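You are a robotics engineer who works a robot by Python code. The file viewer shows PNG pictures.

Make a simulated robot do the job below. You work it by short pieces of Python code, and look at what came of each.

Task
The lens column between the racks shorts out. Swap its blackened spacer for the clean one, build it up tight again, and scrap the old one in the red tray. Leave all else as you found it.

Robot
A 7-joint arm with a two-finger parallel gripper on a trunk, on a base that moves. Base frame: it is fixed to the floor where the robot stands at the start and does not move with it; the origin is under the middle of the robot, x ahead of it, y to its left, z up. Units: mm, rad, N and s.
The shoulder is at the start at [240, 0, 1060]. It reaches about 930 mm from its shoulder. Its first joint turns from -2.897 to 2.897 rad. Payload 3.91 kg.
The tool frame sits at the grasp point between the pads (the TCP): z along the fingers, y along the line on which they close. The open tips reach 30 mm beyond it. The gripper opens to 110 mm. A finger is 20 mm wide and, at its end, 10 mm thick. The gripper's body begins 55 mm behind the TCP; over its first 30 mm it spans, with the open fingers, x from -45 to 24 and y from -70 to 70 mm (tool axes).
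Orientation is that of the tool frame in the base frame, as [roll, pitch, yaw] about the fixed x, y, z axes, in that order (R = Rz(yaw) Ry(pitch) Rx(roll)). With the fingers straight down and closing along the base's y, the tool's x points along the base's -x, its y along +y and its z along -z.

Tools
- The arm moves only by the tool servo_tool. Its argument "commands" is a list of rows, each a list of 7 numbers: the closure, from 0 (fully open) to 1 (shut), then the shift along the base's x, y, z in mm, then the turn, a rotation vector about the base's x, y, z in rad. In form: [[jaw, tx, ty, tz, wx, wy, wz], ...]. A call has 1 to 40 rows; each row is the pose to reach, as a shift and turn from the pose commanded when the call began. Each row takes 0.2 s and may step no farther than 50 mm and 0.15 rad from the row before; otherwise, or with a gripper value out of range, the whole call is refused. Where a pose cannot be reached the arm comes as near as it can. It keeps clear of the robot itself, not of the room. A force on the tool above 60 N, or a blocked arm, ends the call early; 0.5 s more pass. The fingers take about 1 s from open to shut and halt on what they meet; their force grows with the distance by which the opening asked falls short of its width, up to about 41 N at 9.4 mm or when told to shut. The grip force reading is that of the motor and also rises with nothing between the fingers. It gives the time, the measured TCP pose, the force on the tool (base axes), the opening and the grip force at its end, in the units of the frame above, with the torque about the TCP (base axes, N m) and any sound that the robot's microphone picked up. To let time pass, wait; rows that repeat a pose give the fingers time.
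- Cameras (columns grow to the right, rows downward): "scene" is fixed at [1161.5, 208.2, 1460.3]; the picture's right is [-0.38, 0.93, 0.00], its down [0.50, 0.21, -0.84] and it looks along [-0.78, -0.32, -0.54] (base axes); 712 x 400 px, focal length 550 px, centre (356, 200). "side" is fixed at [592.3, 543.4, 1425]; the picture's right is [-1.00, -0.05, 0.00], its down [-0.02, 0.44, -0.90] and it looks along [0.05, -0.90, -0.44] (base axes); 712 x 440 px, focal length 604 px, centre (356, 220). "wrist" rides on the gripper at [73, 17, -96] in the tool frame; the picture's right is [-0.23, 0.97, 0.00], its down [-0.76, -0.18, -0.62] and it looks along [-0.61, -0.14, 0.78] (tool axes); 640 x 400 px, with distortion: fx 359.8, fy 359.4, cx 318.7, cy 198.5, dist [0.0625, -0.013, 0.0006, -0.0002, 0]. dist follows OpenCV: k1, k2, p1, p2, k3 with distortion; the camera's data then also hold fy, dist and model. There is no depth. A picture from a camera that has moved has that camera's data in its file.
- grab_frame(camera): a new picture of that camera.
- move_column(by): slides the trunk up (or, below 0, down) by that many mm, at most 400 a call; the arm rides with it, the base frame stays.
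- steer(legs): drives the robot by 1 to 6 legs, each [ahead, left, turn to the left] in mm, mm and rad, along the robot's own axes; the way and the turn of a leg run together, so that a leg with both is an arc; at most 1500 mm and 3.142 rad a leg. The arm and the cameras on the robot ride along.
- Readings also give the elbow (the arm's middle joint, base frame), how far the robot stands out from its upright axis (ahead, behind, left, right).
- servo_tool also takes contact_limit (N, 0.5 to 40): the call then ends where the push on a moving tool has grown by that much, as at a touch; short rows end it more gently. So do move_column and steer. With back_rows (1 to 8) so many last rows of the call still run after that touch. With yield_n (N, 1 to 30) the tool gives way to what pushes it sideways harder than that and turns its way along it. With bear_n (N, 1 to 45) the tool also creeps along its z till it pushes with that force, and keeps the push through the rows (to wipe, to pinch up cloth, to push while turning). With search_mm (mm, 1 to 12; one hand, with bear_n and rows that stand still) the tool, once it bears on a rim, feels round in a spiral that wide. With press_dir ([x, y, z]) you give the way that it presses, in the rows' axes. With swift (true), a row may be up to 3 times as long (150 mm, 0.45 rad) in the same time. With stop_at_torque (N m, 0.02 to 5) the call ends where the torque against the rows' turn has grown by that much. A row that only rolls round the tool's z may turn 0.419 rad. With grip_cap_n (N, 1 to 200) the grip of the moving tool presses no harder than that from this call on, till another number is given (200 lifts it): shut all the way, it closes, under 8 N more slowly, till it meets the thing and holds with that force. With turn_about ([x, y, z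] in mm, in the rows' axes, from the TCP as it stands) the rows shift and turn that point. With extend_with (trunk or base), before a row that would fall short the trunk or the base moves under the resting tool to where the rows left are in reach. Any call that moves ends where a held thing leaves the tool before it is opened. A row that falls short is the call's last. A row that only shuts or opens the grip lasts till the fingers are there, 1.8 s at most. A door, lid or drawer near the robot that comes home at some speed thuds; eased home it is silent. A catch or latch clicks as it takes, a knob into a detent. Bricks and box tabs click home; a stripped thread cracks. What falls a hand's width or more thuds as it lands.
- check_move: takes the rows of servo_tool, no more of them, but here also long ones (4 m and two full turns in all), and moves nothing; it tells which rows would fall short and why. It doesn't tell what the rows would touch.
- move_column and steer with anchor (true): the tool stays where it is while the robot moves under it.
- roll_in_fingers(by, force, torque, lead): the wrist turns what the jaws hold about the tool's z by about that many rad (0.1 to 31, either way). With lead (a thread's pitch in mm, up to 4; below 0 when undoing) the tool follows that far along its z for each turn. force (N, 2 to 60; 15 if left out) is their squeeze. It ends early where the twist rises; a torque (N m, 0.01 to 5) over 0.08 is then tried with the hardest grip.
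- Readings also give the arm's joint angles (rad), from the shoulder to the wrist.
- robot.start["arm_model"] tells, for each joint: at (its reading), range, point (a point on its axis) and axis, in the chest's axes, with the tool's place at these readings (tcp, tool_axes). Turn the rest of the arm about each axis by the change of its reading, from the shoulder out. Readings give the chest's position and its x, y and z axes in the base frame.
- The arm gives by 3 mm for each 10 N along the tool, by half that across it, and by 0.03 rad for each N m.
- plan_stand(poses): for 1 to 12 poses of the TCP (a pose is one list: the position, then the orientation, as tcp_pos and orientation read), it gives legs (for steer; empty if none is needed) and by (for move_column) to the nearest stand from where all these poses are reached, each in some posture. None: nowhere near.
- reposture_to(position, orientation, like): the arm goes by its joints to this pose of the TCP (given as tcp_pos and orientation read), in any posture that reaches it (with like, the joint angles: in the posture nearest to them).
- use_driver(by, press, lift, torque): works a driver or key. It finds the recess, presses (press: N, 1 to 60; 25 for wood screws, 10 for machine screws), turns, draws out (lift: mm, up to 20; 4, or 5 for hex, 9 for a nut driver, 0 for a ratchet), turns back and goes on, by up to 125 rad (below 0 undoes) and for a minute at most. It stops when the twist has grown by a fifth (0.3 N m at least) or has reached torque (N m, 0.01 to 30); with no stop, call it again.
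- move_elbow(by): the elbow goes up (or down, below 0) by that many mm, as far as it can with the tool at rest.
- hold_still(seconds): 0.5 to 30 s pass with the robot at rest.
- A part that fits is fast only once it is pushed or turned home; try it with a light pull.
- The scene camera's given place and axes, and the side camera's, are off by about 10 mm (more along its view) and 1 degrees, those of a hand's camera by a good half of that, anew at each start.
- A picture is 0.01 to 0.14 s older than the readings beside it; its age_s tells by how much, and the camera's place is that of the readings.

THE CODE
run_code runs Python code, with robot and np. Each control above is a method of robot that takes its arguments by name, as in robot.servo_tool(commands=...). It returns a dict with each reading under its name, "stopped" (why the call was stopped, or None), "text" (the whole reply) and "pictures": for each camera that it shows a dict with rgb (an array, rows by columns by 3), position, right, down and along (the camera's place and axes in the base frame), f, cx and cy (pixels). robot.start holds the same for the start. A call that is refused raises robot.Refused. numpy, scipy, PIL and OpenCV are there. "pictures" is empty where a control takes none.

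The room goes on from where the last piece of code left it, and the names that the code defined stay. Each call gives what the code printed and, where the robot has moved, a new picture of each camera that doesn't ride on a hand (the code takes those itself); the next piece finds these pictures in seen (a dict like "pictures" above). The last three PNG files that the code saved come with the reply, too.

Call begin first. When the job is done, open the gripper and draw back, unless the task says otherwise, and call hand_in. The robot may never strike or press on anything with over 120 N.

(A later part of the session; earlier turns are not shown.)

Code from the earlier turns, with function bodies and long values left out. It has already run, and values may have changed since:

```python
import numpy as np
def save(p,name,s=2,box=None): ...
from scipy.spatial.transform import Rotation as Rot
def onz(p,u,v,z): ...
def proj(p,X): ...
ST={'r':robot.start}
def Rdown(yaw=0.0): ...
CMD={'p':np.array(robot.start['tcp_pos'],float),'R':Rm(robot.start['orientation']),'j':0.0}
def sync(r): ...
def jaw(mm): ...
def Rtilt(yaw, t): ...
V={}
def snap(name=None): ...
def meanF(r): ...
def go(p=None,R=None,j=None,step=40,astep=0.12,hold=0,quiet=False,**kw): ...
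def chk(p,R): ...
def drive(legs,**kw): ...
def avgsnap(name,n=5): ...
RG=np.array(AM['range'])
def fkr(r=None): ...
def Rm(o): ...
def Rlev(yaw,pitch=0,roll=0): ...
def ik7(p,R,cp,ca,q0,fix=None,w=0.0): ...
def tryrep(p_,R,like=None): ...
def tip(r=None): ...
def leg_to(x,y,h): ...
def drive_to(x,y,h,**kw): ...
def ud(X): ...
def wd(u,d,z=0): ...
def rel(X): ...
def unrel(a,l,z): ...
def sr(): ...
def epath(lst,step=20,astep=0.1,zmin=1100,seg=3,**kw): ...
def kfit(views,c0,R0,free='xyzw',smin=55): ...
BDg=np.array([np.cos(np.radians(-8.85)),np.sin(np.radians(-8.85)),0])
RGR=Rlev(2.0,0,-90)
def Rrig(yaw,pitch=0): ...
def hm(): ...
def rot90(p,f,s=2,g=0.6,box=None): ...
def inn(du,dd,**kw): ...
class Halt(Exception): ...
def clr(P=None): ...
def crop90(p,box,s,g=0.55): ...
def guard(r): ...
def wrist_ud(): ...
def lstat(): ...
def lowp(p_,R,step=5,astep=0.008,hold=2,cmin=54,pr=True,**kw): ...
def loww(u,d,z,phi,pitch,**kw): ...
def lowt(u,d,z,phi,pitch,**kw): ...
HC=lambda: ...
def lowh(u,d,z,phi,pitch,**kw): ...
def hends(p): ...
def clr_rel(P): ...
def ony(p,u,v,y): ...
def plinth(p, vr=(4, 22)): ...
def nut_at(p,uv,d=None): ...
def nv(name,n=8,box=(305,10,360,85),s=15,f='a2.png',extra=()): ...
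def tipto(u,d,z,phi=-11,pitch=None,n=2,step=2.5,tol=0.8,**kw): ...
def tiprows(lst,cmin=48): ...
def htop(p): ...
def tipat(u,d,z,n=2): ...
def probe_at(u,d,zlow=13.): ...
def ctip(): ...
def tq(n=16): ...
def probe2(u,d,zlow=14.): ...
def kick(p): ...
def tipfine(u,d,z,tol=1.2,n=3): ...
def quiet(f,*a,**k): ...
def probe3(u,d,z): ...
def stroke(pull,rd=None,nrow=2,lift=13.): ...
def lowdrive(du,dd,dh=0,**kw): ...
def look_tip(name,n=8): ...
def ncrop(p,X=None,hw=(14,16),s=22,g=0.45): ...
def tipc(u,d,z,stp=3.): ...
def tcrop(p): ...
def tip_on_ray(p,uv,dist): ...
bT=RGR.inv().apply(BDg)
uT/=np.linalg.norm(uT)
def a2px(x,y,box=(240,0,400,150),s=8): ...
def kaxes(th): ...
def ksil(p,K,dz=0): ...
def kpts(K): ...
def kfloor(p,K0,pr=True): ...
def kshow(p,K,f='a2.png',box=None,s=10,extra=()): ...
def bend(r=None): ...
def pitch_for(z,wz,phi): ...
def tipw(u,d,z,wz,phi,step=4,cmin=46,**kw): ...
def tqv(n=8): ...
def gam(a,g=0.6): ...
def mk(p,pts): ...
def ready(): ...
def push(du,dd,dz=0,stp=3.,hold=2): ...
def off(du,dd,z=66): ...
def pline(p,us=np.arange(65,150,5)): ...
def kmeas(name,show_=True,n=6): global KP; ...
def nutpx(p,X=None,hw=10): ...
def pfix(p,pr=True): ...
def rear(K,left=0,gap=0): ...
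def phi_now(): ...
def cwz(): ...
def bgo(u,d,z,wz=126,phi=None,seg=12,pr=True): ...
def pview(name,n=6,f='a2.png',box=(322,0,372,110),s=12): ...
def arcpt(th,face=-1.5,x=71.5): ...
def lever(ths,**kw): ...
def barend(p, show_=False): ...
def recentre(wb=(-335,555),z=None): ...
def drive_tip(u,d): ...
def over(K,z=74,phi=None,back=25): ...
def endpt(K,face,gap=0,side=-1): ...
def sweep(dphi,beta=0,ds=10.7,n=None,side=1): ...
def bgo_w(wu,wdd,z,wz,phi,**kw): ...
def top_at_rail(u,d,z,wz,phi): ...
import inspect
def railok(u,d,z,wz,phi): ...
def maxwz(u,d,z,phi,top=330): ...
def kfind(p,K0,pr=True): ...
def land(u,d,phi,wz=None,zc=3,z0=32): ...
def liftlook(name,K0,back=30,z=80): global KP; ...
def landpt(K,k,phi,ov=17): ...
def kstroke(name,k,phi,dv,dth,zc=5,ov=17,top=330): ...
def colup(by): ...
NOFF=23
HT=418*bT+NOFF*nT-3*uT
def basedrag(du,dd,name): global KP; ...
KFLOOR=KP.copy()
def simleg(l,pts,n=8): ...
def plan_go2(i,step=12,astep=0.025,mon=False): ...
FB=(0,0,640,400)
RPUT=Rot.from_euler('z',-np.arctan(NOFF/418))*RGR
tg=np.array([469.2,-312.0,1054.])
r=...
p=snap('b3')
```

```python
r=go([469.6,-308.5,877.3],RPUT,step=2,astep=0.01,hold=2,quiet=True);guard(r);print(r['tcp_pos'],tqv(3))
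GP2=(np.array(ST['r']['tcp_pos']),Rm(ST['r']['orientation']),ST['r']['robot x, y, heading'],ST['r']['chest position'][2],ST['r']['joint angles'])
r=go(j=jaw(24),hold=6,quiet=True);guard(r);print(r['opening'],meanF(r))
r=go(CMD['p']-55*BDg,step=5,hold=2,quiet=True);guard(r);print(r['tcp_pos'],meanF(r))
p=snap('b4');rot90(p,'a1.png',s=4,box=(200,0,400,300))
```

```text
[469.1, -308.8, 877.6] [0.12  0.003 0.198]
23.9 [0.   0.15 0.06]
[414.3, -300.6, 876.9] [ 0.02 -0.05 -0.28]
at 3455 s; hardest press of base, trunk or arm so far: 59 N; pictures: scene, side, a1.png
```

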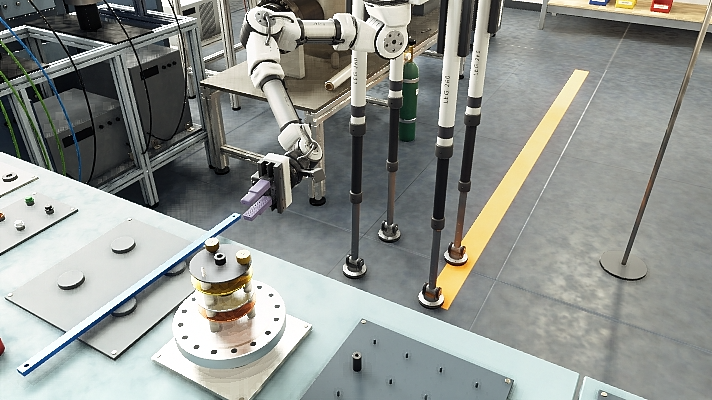

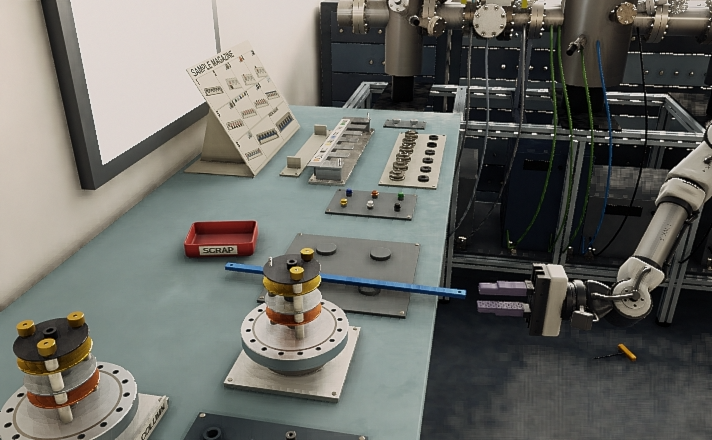

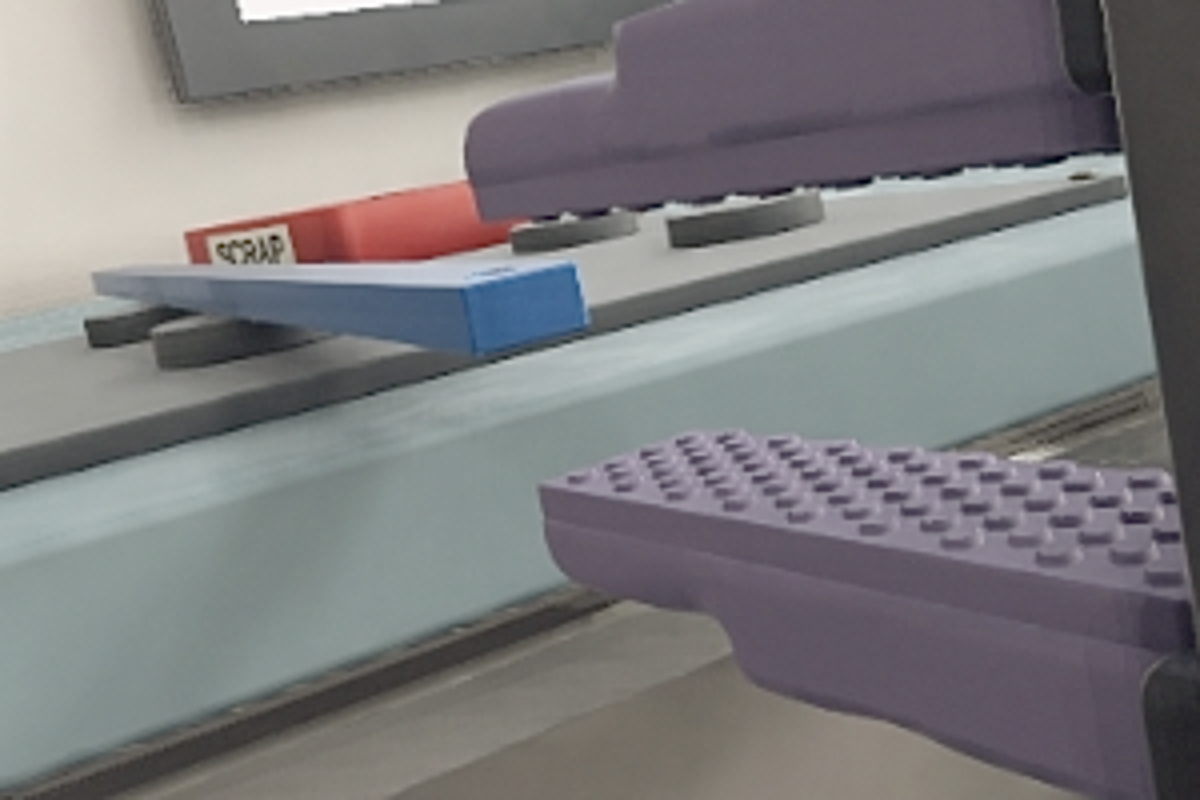

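```python
r=go(CMD['p']-25*BDg,step=10,hold=1,quiet=True);guard(r)
r=robot.move_column(by=150);guard(r);sync(r);CMD['j']=jaw(24)
for i in range(0,10): plan_go2(i,step=20,astep=0.05)
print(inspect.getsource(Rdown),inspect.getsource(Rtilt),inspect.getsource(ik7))
```

```text
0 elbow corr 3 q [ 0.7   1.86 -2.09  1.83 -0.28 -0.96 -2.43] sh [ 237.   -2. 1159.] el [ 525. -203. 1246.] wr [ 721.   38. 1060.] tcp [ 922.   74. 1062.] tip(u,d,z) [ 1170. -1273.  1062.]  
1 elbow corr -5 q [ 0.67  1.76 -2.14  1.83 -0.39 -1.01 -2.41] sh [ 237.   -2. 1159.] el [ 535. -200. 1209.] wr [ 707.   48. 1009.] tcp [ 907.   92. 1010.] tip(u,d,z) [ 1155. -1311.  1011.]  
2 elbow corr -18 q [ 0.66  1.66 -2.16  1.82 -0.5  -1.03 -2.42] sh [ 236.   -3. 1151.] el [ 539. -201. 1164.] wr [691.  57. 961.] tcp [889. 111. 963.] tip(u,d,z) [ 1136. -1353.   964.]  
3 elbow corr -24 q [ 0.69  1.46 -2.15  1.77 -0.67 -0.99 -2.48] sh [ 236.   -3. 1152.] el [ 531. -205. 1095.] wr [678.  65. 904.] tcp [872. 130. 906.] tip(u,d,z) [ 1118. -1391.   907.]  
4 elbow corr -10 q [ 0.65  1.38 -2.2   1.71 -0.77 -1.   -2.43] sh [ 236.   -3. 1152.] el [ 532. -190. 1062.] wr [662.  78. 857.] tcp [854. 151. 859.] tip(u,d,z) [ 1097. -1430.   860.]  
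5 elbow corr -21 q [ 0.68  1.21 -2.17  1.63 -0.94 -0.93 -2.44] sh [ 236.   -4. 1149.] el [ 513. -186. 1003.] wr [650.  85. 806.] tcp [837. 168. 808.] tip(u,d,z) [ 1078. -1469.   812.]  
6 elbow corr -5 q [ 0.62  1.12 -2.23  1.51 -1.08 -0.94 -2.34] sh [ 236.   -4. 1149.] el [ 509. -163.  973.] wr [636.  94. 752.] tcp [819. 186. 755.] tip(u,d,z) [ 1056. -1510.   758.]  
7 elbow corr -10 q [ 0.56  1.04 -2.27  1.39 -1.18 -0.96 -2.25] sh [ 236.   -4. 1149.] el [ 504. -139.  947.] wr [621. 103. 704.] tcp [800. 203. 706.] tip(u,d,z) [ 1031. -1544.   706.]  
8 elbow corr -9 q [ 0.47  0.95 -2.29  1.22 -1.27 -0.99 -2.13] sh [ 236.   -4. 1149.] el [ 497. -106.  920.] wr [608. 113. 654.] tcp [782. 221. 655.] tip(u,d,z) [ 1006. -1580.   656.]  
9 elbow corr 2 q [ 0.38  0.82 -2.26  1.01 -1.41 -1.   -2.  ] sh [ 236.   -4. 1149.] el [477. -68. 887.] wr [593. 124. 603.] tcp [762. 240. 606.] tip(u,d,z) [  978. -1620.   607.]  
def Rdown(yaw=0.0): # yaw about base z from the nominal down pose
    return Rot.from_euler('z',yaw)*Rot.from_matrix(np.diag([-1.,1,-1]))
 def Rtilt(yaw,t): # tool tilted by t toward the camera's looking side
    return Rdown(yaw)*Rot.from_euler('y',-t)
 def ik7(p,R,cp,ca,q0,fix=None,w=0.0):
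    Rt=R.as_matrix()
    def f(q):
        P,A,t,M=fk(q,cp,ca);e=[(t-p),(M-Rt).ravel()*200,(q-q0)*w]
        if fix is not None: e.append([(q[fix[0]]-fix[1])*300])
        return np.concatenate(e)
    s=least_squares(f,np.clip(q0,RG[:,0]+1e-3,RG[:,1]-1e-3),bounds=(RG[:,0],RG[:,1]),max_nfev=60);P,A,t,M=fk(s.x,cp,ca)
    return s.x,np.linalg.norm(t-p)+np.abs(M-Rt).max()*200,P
at 3472 s; hardest press of base, trunk or arm so far: 59 N; pictures: scene, side
```

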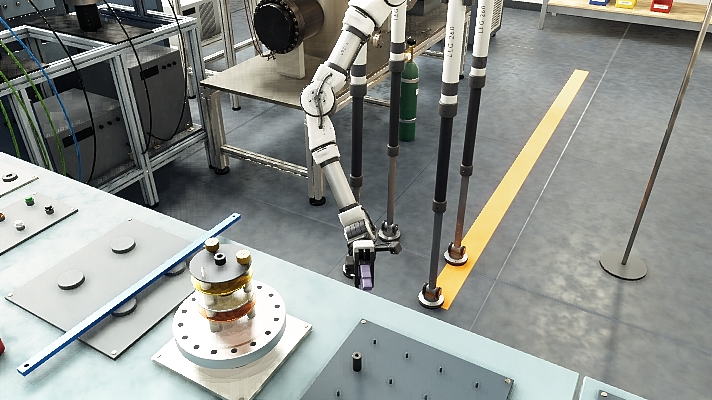

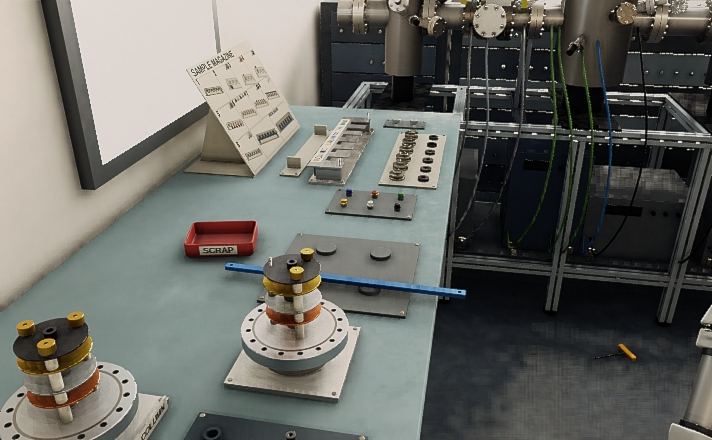

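```python
r=ST['r'];hd=np.degrees(r['robot x, y, heading'][2]);W0=CMD['p']-CMD['R'].apply([0,0,205]);print(rel(W0),RG.round(2))
R0=CMD['R'];Rv=Rlev(hd+146,-90);rv=(Rv*R0.inv()).as_rotvec();q=np.array(r['joint angles']);off_=np.array(r['tcp_pos'])-fkr()[2]
SEQ=[]
for s in np.linspace(0,1,9)[1:]:
    R=Rot.from_rotvec(rv*s)*R0;p_=W0+R.apply([0,0,205]);q,e,P=ik7(p_-off_,R,r['chest position'],r['chest axes'],q,w=5.);SEQ.append((p_,R));print(round(s,2),q.round(2),round(e,1),rel(P[3]).round(0),rel(p_).round(0))
KW=wd(*KFLOOR[:2],8);print(KW,np.degrees(np.arctan2(*kaxes(KFLOOR[2])[0][[1,0]])))
```

```text
[594.  124.6 603.7] [[-2.86  2.86]
 [-1.15  2.16]
 [-2.57  2.57]
 [ 0.03  2.57]
 [-2.86  2.86]
 [-2.01  2.01]
 [-3.    3.  ]]
0.12 [ 0.36  0.83 -2.28  1.01 -1.31 -0.82 -2.08] 0.0 [481. -66. 890.] [756. 244. 566.]
0.25 [ 0.35  0.85 -2.3   1.01 -1.18 -0.65 -2.18] 0.1 [484. -64. 893.] [744. 242. 527.]
0.38 [ 0.31  0.87 -2.35  1.01 -0.97 -0.51 -2.33] 0.1 [492. -58. 899.] [726. 234. 491.]
0.5 [ 0.22  0.94 -2.47  1.01 -0.66 -0.42 -2.45] 0.1 [509. -41. 915.] [705. 220. 460.]
0.62 [ 0.14  0.99 -2.57  1.01 -0.3  -0.32 -2.67] 0.2 [520. -24. 926.] [679. 201. 434.]
0.75 [ 0.16  0.95 -2.57  0.96 -0.   -0.22 -3.  ] 21.5 [510. -27. 914.] [652. 179. 415.]
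0.88 [ 0.18  0.85 -2.57  0.8  -0.09 -0.05 -3.  ] 75.1 [486. -28. 889.] [623. 153. 403.]
1.0 [ 0.14  0.98 -2.57  1.   -1.75  0.48 -1.25] 1.5 [520. -23. 925.] [594. 125. 399.]
[ -298.52299673 -1301.16203172     8.        ] 19.786083169619854
at 3472 s; hardest press of base, trunk or arm so far: 59 N; pictures: none, as the robot has not moved
```

```python
q0=np.array(r['joint angles']);p_=W0+Rv.apply([0,0,205])
q,e,P=ik7(p_-off_,Rv,r['chest position'],r['chest axes'],np.array([*q0[:4],-1.9,0.6,-1.2]),w=5.);print(q.round(2),e,rel(P[3]).round(0))
if e<2:
    r=tryrep(p_,Rv,like=q);guard(r);sr();CMD['R']=Rv
    simleg(leg_to(-300,-240,-70),[ST['r']['tcp_pos'],ST['r']['elbow']],n=4)
```

```text
[ 0.3   0.88 -2.36  1.01 -1.99  0.64 -1.32] 0.010740091425942299 [494. -57. 901.]
[90.5, -209.6, 399.1] [0.34, 0.846, -2.302, 1.002, -2.042, 0.681, -1.367] elbow [-42.9, -374.1, 891.6] chest z 1149.3 None
q [ 0.34  0.85 -2.3   1.   -2.04  0.68 -1.37] sh [ 236.   -4. 1149.] el [485. -62. 893.] wr [593. 124. 603.] tcp [592. 124. 398.] tip(u,d,z) [  467. -1302.   -16.]  
base [-516. -240.   -9.]  w[  91. -210.  399.] ud[  425. -1336.]  w[ -43. -374.  892.] ud[  311. -1157.]
base [-464. -218.  -24.]  w[ 129. -348.  399.] ud[  479. -1203.]  w[ -43. -472.  892.] ud[  322. -1060.]
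base [-408. -211.  -39.]  w[ 130. -492.  399.] ud[  496. -1060.]  w[ -69. -566.  892.] ud[ 308. -963.]
base [-352. -218.  -55.]  w[  92. -632.  399.] ud[ 475. -917.]  w[-119. -651.  892.] ud[ 268. -874.]
base [-300. -240.  -70.]  w[  20. -756.  399.] ud[ 417. -785.]  w[-189. -719.  892.] ud[ 206. -798.]
at 3474 s; hardest press of base, trunk or arm so far: 59 N; pictures: scene, side
```

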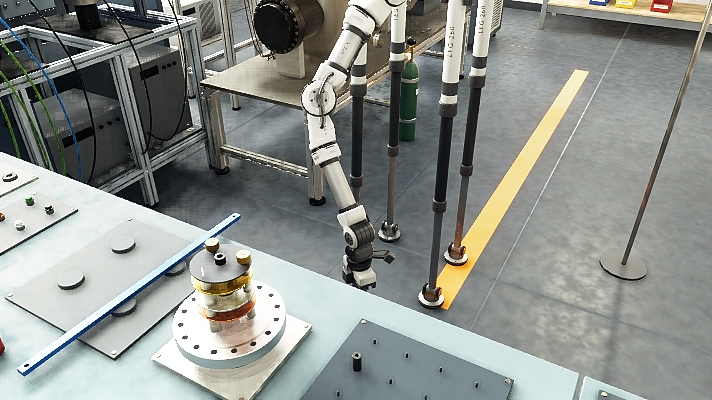

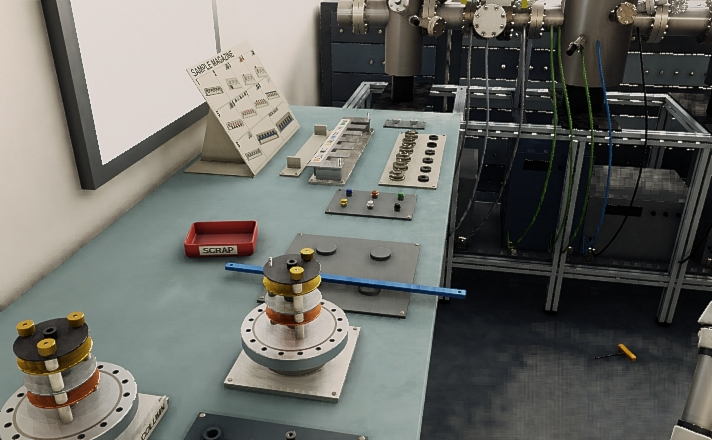

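```python
r=drive([leg_to(-300,-240,-70)]);guard(r)
simleg(leg_to(-46,-700,-126.5),[ST['r']['tcp_pos'],ST['r']['elbow']],n=5)
r=drive([leg_to(-46,-700,-126.5)]);guard(r)
r=drive([leg_to(-46,-751,-126.5)]);guard(r)
r=robot.move_column(by=-220);guard(r);sync(r)
r=go(j=jaw(108),hold=6,quiet=True);sr();print('clr',clr())
p=avgsnap('f1',3);save(p,'a1.png',2);print(proj(p,KW))
```

```text
base [-302.2, -237.0, -1.221] tcp [19.7, -757.8, 398.8] elbow [-191.6, -718.8, 892.4] stop None
base [-302. -237.  -70.]  w[  20. -758.  399.] ud[ 417. -783.]  w[-192. -719.  892.] ud[ 203. -798.]
base [-216. -305.  -81.]  w[  -2. -879.  399.] ud[ 409. -660.]  w[-202. -800.  892.] ud[ 202. -716.]
base [-145. -389.  -93.]  w[ -48. -994.  399.] ud[ 377. -541.]  w[-228. -877.  892.] ud[ 185. -637.]
base [ -92. -486. -104.]  w[ -115. -1098.   399.] ud[ 323. -430.]  w[-269. -947.  892.] ud[ 153. -562.]
base [ -58. -591. -115.]  w[ -201. -1186.   399.] ud[ 247. -333.]  w[ -322. -1008.   892.] ud[ 106. -495.]
base [ -46. -700. -126.]  w[ -303. -1256.   399.] ud[ 154. -252.]  w[ -387. -1058.   892.] ud[  48. -439.]
base [-46.8, -703.1, -2.218] tcp [-307.9, -1254.2, 398.4] elbow [-391.5, -1053.2, 893.1] stop None
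base [-48.1, -751.2, -2.205] tcp [-303.2, -1304.4, 398.7] elbow [-387.8, -1107.2, 895.5] stop None
q [ 0.33  0.84 -2.3   0.99 -2.04  0.68 -1.38] sh [239.  -3. 932.] el [487. -61. 675.] wr [598. 122. 383.] tcp [597. 122. 178.] tip(u,d,z) [ 108. -183. -238.]  
clr 230.45611906043123
[314.73803713  38.03597407]
at 3488 s; hardest press of base, trunk or arm so far: 59 N; pictures: scene, side, a1.png
```

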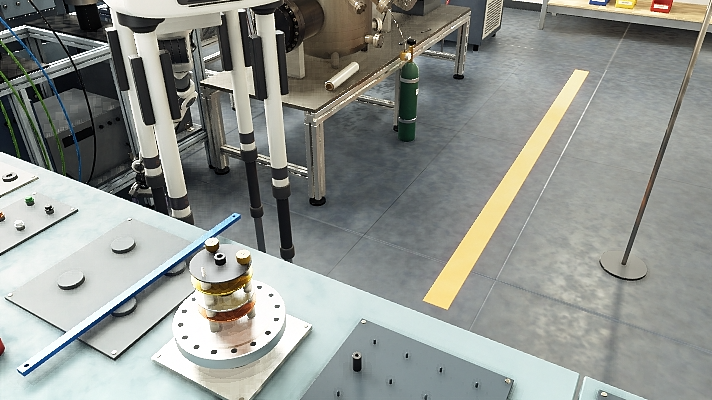

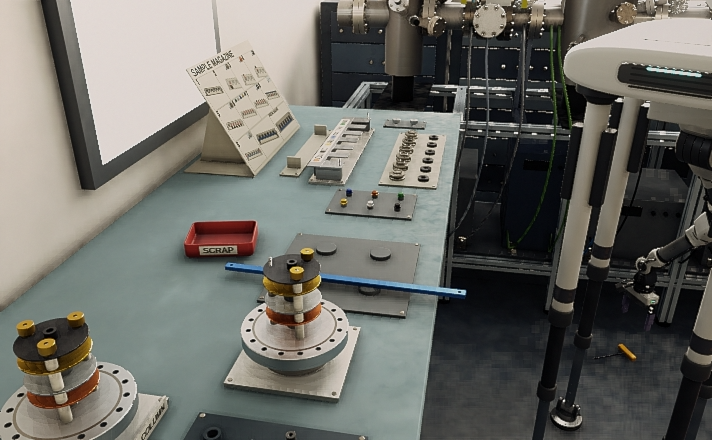

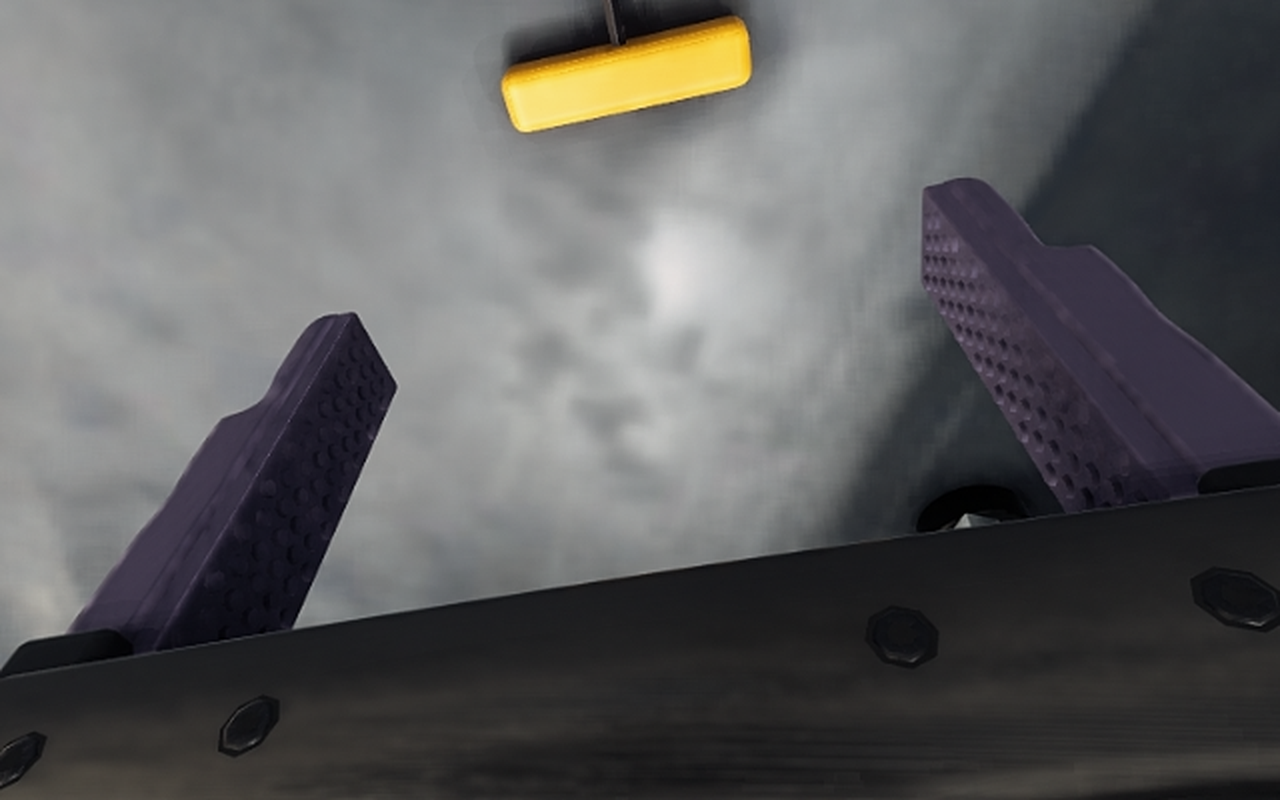

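```python
def Rkey(yaw):
    y=np.radians(yaw);s=np.array([np.cos(y),np.sin(y),0]);n=np.cross([0,0,1],s);return Rot.from_matrix(np.stack([n,[0,0,1],s],1))
r=robot.move_column(by=-100);guard(r);sync(r);sr();print('clr',clr())
p2=avgsnap('f2',3);save(p2,'a1.png',2)
print(kfit([V['f1'],p2],KW,Rkey(19.8)),kfit([p2],KW,Rkey(19.8)));print(ST['r']['tcp_pos'],ST['r']['orientation'])
```

```text
q [ 0.34  0.84 -2.3   0.99 -2.04  0.68 -1.37] sh [239.  -3. 831.] el [486. -62. 574.] wr [597. 122. 283.] tcp [597. 122.  78.] tip(u,d,z) [ 110. -184. -336.]  
clr 158.49679909264344
(array([ -299.4, -1299.3,    10.6]), np.float64(-2.1), np.float64(1.29)) (array([ -300.4, -1299.2,     9.9]), np.float64(-2.1), np.float64(0.7))
[-302.3, -1303.7, 78.6] [-3.139, -0.004, 0.337]
at 3490 s; hardest press of base, trunk or arm so far: 59 N; pictures: scene, side, a1.png
```

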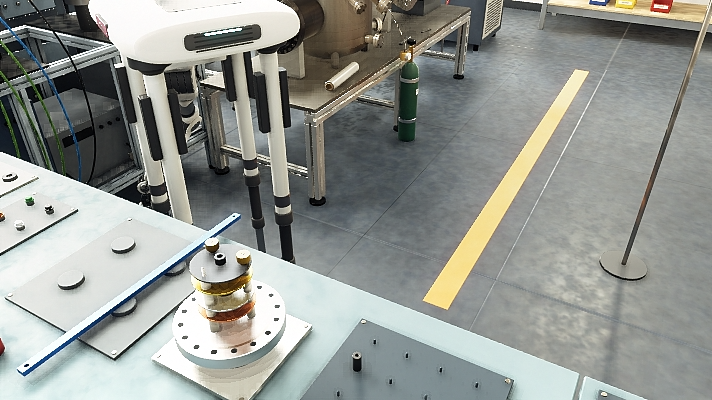

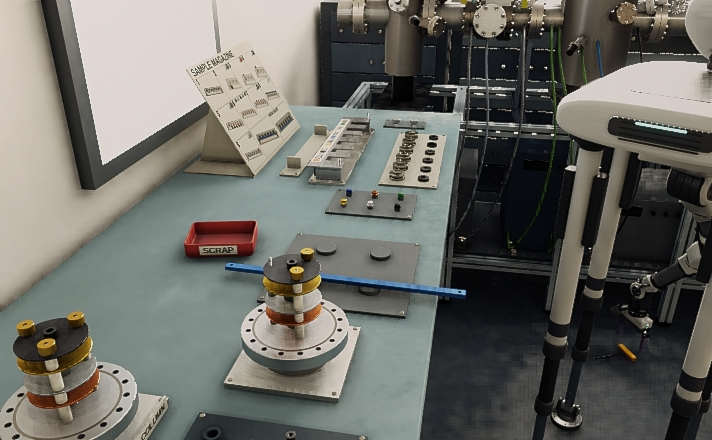

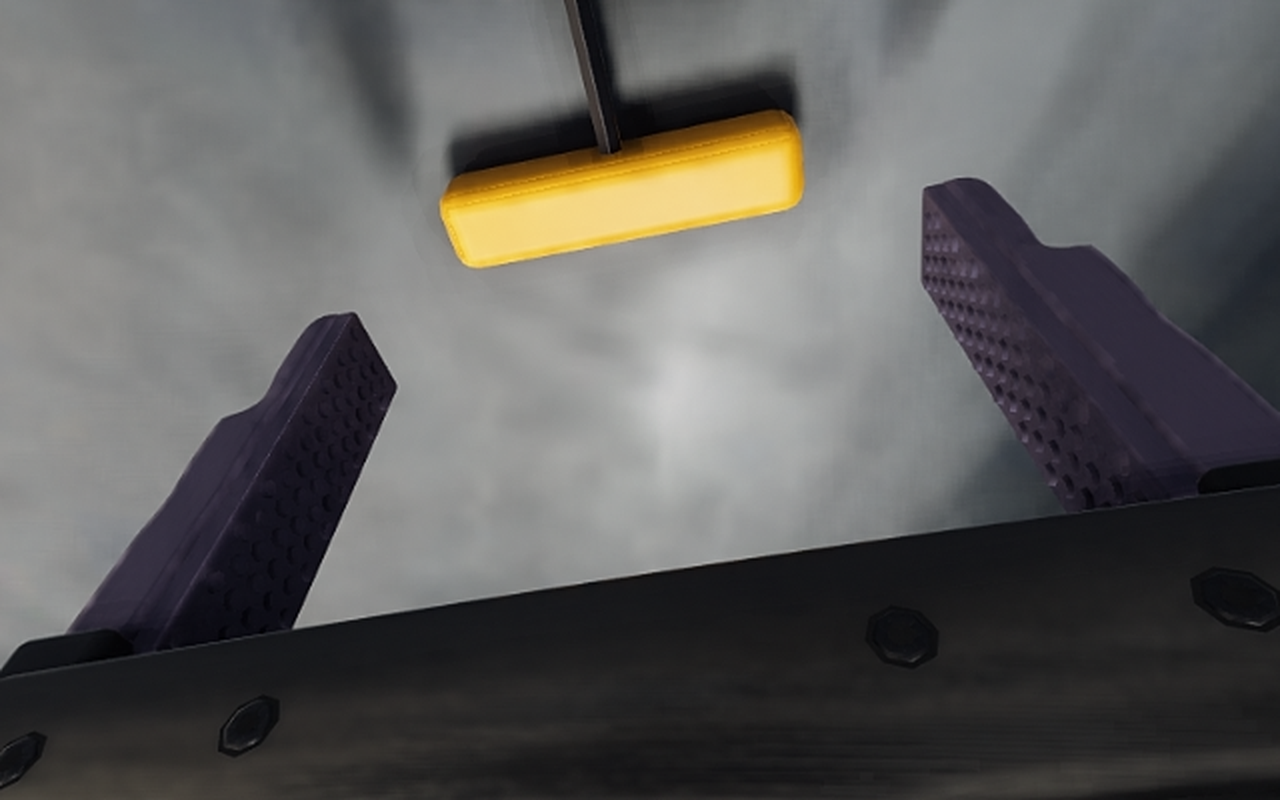

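```python
Rv=Rlev(17.7,-90);XY=[-299.6,-1299.2]
r=go([*XY,78],Rv,j=jaw(102),step=3,astep=0.02,hold=3,quiet=True);guard(r)
r=robot.move_column(by=-30);guard(r);ST['r']=r
CMD['p']=np.array([*XY,48.]);r=go([*XY,40],Rv,step=3,hold=2,quiet=True);guard(r);print(r['tcp_pos'],'clr',clr())
r=go([*XY,27],Rv,step=0.7,quiet=True,contact_limit=3);print(r['tcp_pos'],r['stopped'],r['contact_force'])
p=snap('f3');save(p,'a1.png',2)
```

```text
[-301.1, -1300.4, 40.5] clr 122.35679783866365
STOP: stopped in row 17: the force on the tool changed by as much as was ask F [-0.6, 0.4, 0.4] None open 102.0
[-300.1, -1299.7, 30.3] stopped in row 17: the force on the tool changed by as much as was asked; the commanded pose now lies on the row's line, as far along as the tool got [-0.6, 0.4, 0.4]
at 3497 s; hardest press of base, trunk or arm so far: 59 N; pictures: scene, side, a1.png
```

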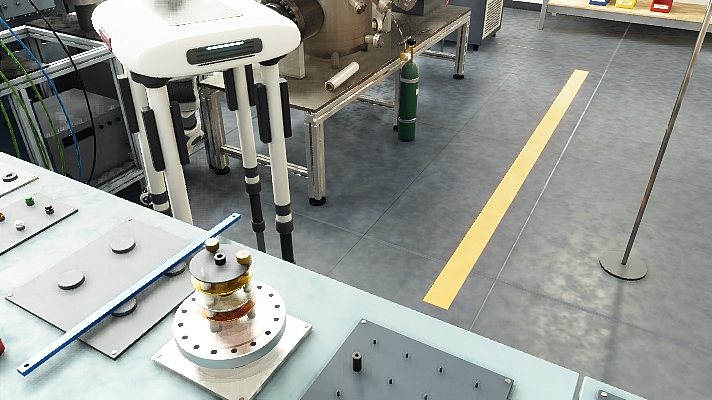

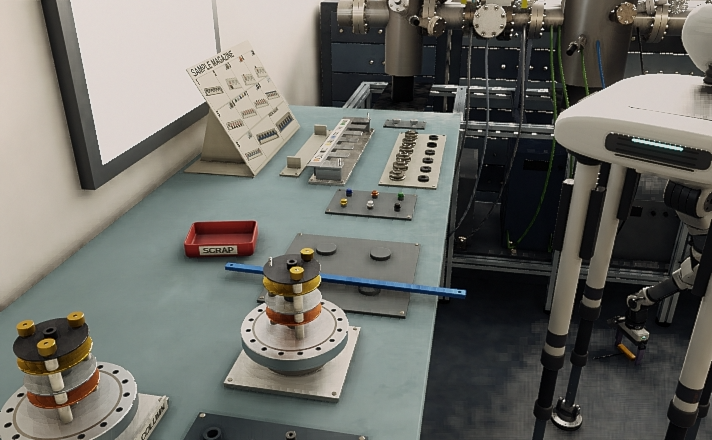

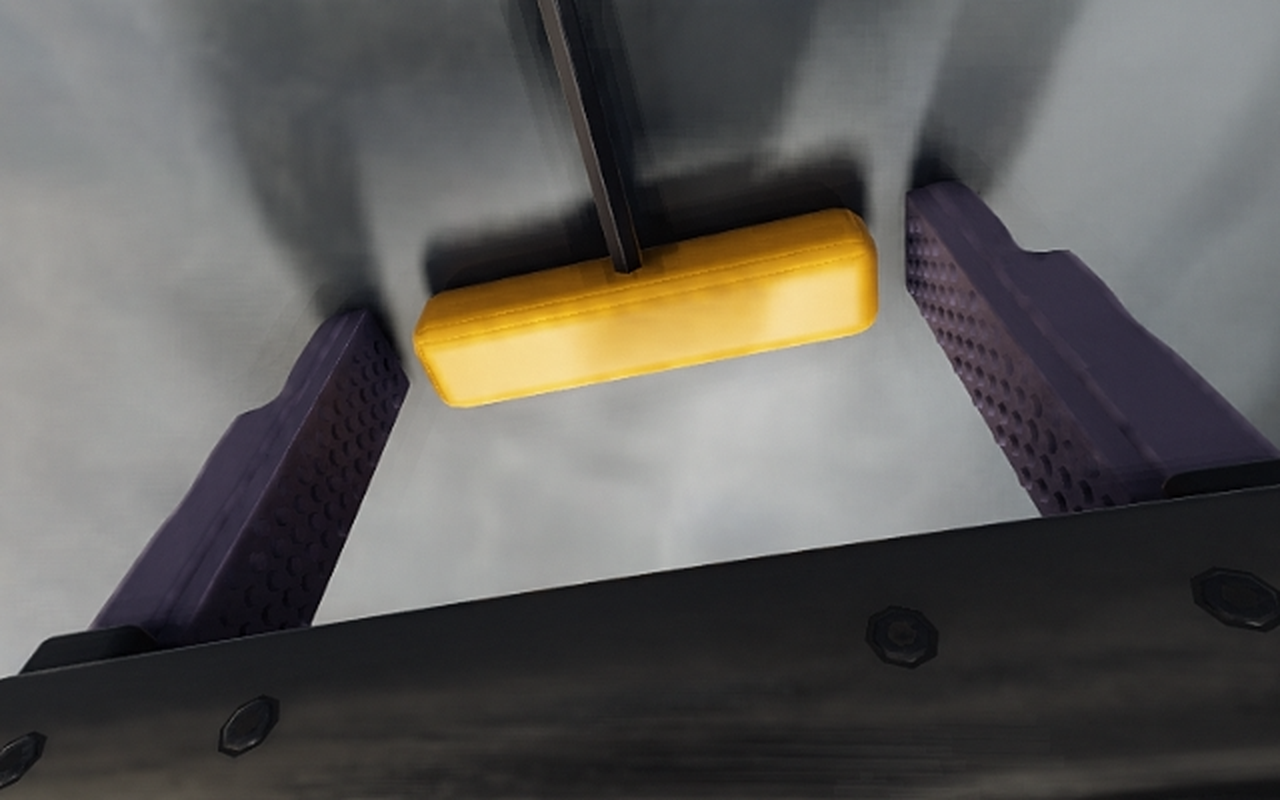

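```python
r=go([*XY,31.5],Rv,step=0.5,hold=3,quiet=True);print(r['tcp_pos'],meanF(r))
r=go(j=jaw(90),hold=3,quiet=True,grip_cap_n=30)
r=go(j=1.0,hold=8,quiet=True,grip_cap_n=30);print(r['opening'],r['gripper_force'],r['tcp_pos'],meanF(r));ZK0=r['tcp_pos'][2]
r=go([*XY,60],Rv,step=3,hold=4,quiet=True);guard(r);print(r['opening'],meanF(r),r['ft_torque'])
r=robot.move_column(by=100);guard(r);sync(r)
p=avgsnap('f4',3);save(p,'a1.png',2);print(kfit([p],p['tcp']-[0,0,23],Rkey(17.7)),p['tcp'])
```

```text
[-300.5, -1299.6, 31.6] [ 0.08 -0.18  0.16]
83.0 21.6 [-299.3, -1299.5, 30.7] [-0.24  0.1   0.14]
83.0 [ 0.11  0.13 -0.55] [-0.02, 0.02, 0.01]
(array([ -300.6, -1299.8,   138.2]), np.float64(0.3), np.float64(0.44)) [ -299.6 -1299.    161.3]
at 3507 s; hardest press of base, trunk or arm so far: 59 N; pictures: scene, side, a1.png
```

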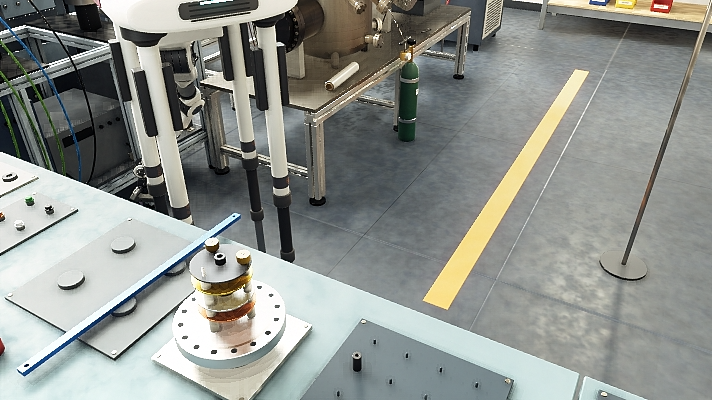

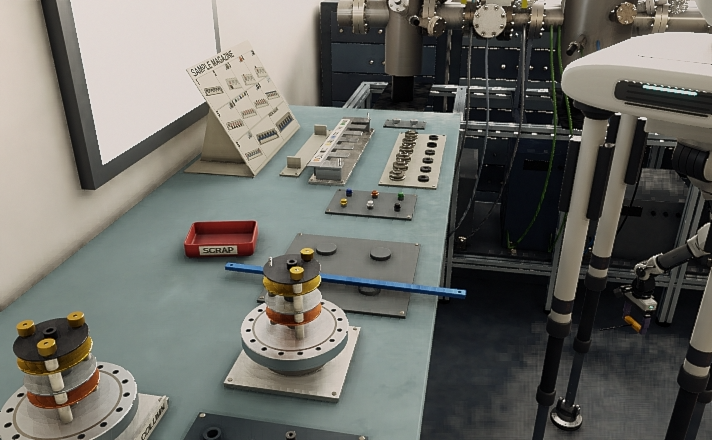

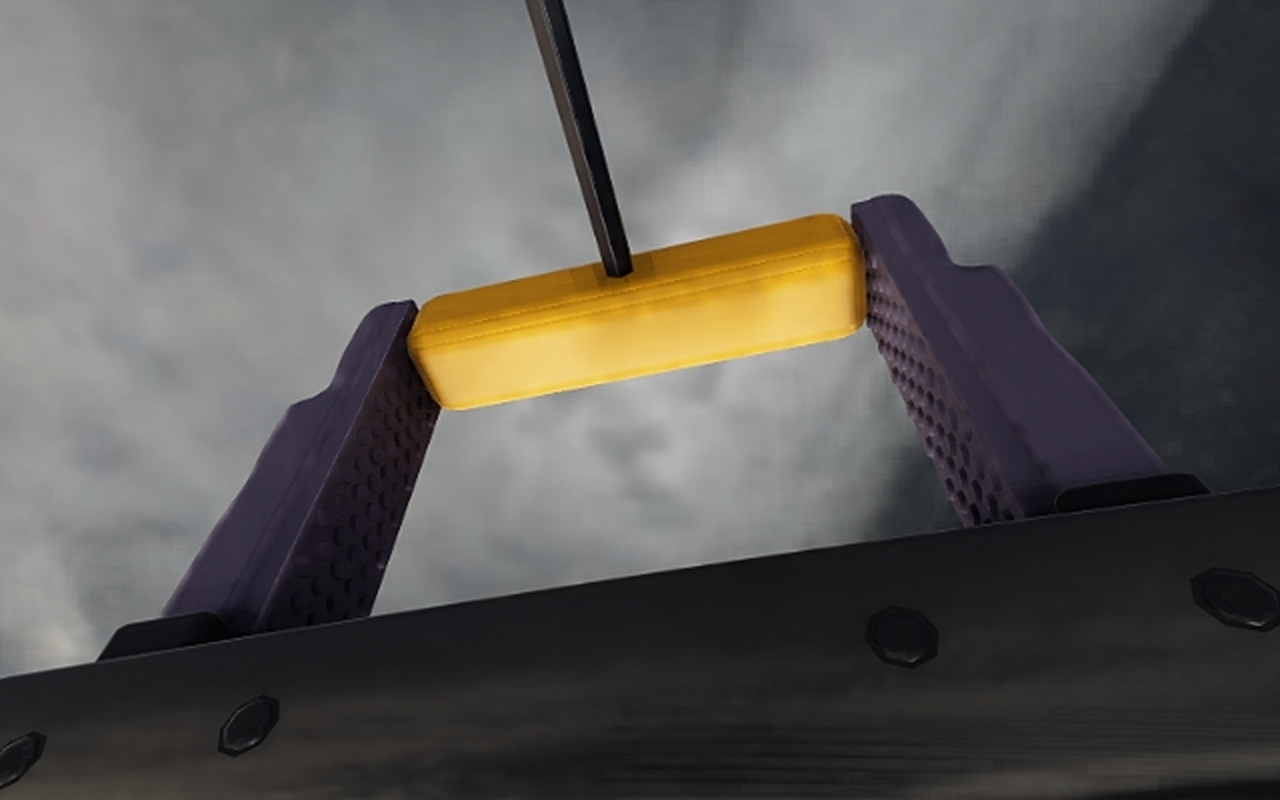

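```python
r=robot.move_column(by=1150-ST['r']['chest position'][2]);guard(r);sync(r);sr()
r=drive([leg_to(-46,-700,-126.5)]);guard(r)
r=drive([leg_to(-300,-240,-70)]);guard(r)
hd=np.degrees(r['robot x, y, heading'][2])
for a,l,z,yw in[(630,100,500,130),(660,70,620,110),(680,40,740,90),(700,20,860,70),(700,0,980,45),(700,0,1100,20)]:
    p_=unrel(a,l,z);R=Rlev(hd+yw,-90)
    if not chk(p_,R): break
    r=go(p_,R,step=15,astep=0.06,hold=1,quiet=True);guard(r);sr()
print(r['opening'])
```

```text
q [ 0.42  0.84 -2.28  1.09 -2.15  0.74 -1.3 ] sh [ 238.   -4. 1150.] el [480. -82. 893.] wr [589. 121. 614.] tcp [590. 120. 409.] tip(u,d,z) [ 108. -187.   -6.]  
base [-48.2, -697.4, -2.206] tcp [-301.0, -1247.9, 411.0] elbow [-398.8, -1039.0, 895.6] stop None
base [-295.9, -247.0, -1.232] tcp [14.4, -764.5, 409.9] elbow [-213.6, -730.6, 892.1] stop None
q [ 0.58  1.03 -2.25  1.38 -2.12  0.9  -1.07] sh [ 240.   -3. 1149.] el [ 504. -141.  944.] wr [630. 100. 705.] tcp [630. 101. 500.] tip(u,d,z) [ 388. -685.   85.]  
q [ 0.75  1.19 -2.12  1.67 -2.06  1.11 -0.78] sh [ 239.   -4. 1149.] el [ 499. -205.  998.] wr [658.  70. 824.] tcp [658.  71. 619.] tip(u,d,z) [ 358. -657.  205.]  
q [ 0.87  1.33 -1.94  1.86 -1.91  1.29 -0.49] sh [ 240.   -5. 1149.] el [ 488. -249. 1052.] wr [679.  39. 943.] tcp [678.  40. 738.] tip(u,d,z) [ 330. -640.  323.]  
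q [ 0.93  1.47 -1.72  1.93 -1.72  1.46 -0.2 ] sh [ 240.   -5. 1149.] el [ 483. -269. 1107.] wr [ 700.   17. 1065.] tcp [700.  18. 860.] tip(u,d,z) [ 317. -631.  446.]  
q [ 0.97  1.59 -1.5   1.95 -1.52  1.62  0.2 ] sh [ 239.   -3. 1153.] el [ 473. -279. 1163.] wr [ 700.    2. 1184.] tcp [700.   2. 979.] tip(u,d,z) [ 301. -646.  566.]  
q [ 0.97  1.81 -1.35  1.87 -1.27  1.7   0.61] sh [ 239.   -3. 1152.] el [ 465. -270. 1246.] wr [ 698.    1. 1303.] tcp [ 699.    2. 1098.] tip(u,d,z) [ 316. -666.  684.]  
83.0
at 3528 s; hardest press of base, trunk or arm so far: 59 N; pictures: scene, side
```

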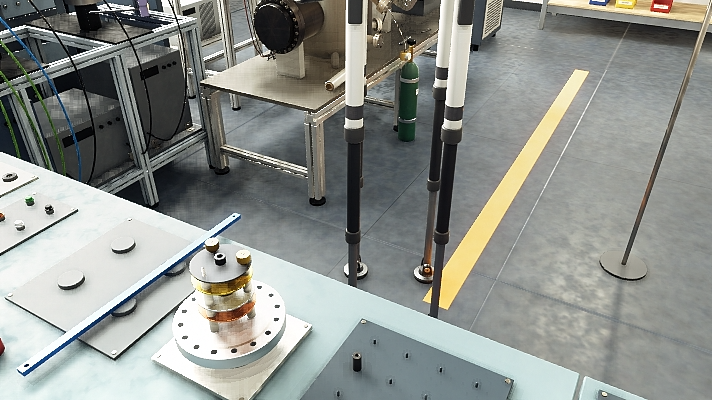

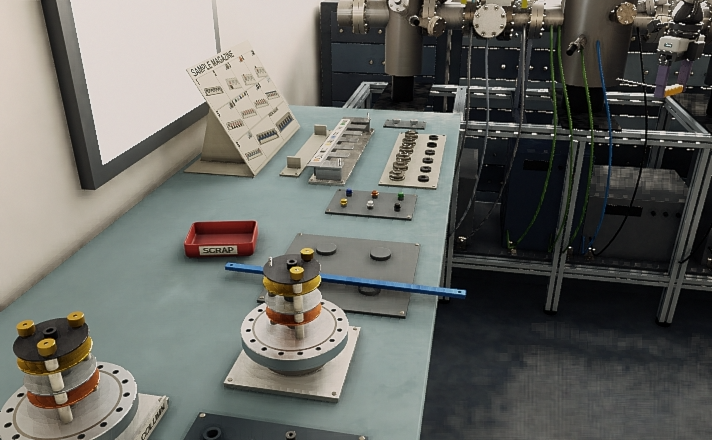

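```python
HT_bar=HT.copy()
for s_ in (29.4,36,40,44):
    HT=(418-s_+141)*bT+12*uT
    for ph in(-8,-10):
        R=Rrig(-96.6+ph,pitch_for(20,124,ph));print(s_,ph,'wrist',ud(wd(36,681,20)-R.apply(HT+[0,0,205])).round(0),round(pitch_for(20,124,ph),1))
HT=HT_bar.copy()
simleg(leg_to(-150,-232,-7.6),[ST['r']['tcp_pos'],ST['r']['elbow']],n=4)
r=drive([leg_to(-150,-232,-7.6)]);guard(r)
r=drive([leg_to(-2,-232,-7.6)]);guard(r);sr()
```

```text
29.4 -8 wrist [ 98. -41. 124.] -9.1
29.4 -10 wrist [124. -38. 124.] -9.1
36 -8 wrist [ 98. -34. 124.] -9.2
36 -10 wrist [122. -32. 124.] -9.2
40 -8 wrist [ 97. -30. 124.] -9.3
40 -10 wrist [122. -28. 124.] -9.3
44 -8 wrist [ 96. -26. 124.] -9.3
44 -10 wrist [121. -24. 124.] -9.3
base [-296. -247.  -71.]  w[ -62. -906. 1099.] ud[ 353. -626.]  w[-396. -774. 1246.] ud[   6. -719.]
base [-260. -259.  -55.]  w[ 144. -830. 1099.] ud[ 550. -726.]  w[-212. -793. 1246.] ud[ 191. -722.]
base [-221. -260.  -39.]  w[ 323. -700. 1099.] ud[ 712. -875.]  w[ -31. -762. 1246.] ud[ 368. -774.]
base [-184. -251.  -23.]  w[ 459. -527. 1099.] ud[  828. -1063.]  w[ 136. -682. 1246.] ud[ 524. -872.]
base [-150. -232.   -8.]  w[ 544. -323. 1099.] ud[  888. -1275.]  w[ 275. -560. 1246.] ud[  648. -1009.]
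base [-154.4, -235.3, -0.142] tcp [537.0, -328.1, 1099.6] elbow [267.4, -563.5, 1246.6] stop None
base [-9.5, -228.2, -0.127] tcp [691.6, -314.5, 1096.8] elbow [425.0, -553.4, 1245.8] stop None
q [ 0.97  1.81 -1.35  1.87 -1.28  1.7   0.61] sh [ 246.   -0. 1152.] el [ 472. -267. 1245.] wr [ 706.    3. 1301.] tcp [ 706.    3. 1096.] tip(u,d,z) [  981. -1286.   682.]
at 3533 s; hardest press of base, trunk or arm so far: 59 N; pictures: scene, side
```

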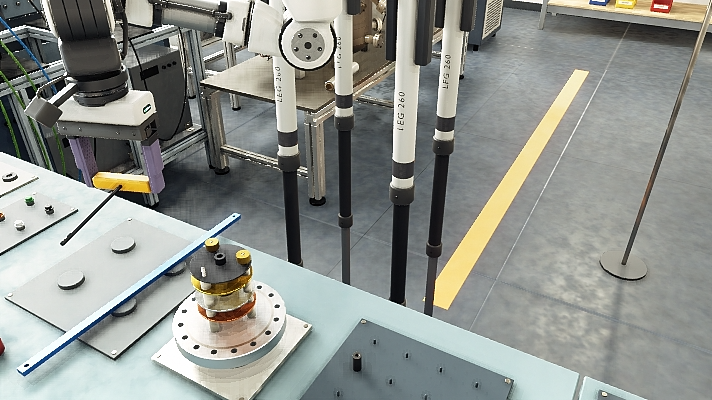

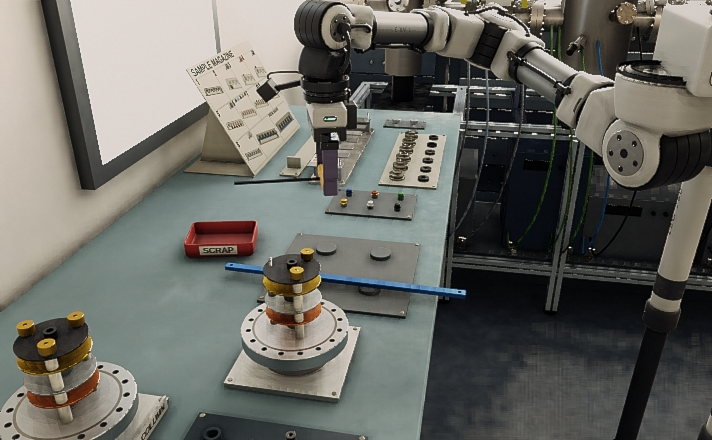

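```python
RL=Rlev(-8.85,-90)
ok=epath([([900,-378,1060],RL),([895,-377,975],RL)],step=12,astep=0.05,zmin=1130)
p=avgsnap('g1',3);save(p,'a1.png',2);print(ok,ST['r']['tcp_pos'],ST['r']['elbow'])
```

```text
tcp [897.6, -378.2, 1060.6] q [ 0.48  1.76 -1.58  0.86 -1.43  1.69  0.4 ] elbow [ 544. -435. 1219.] wrist [ 898. -378. 1266.] chest z 1152.1  
tcp [893.4, -379.1, 976.1] q [ 0.53  1.65 -1.63  0.97 -1.48  1.57  0.45] elbow [ 540. -453. 1178.] wrist [ 894. -379. 1180.] chest z 1152.1  
True [893.4, -379.1, 976.1] [536.7, -454.2, 1179.4]
at 3545 s; hardest press of base, trunk or arm so far: 59 N; pictures: scene, side, a1.png
```

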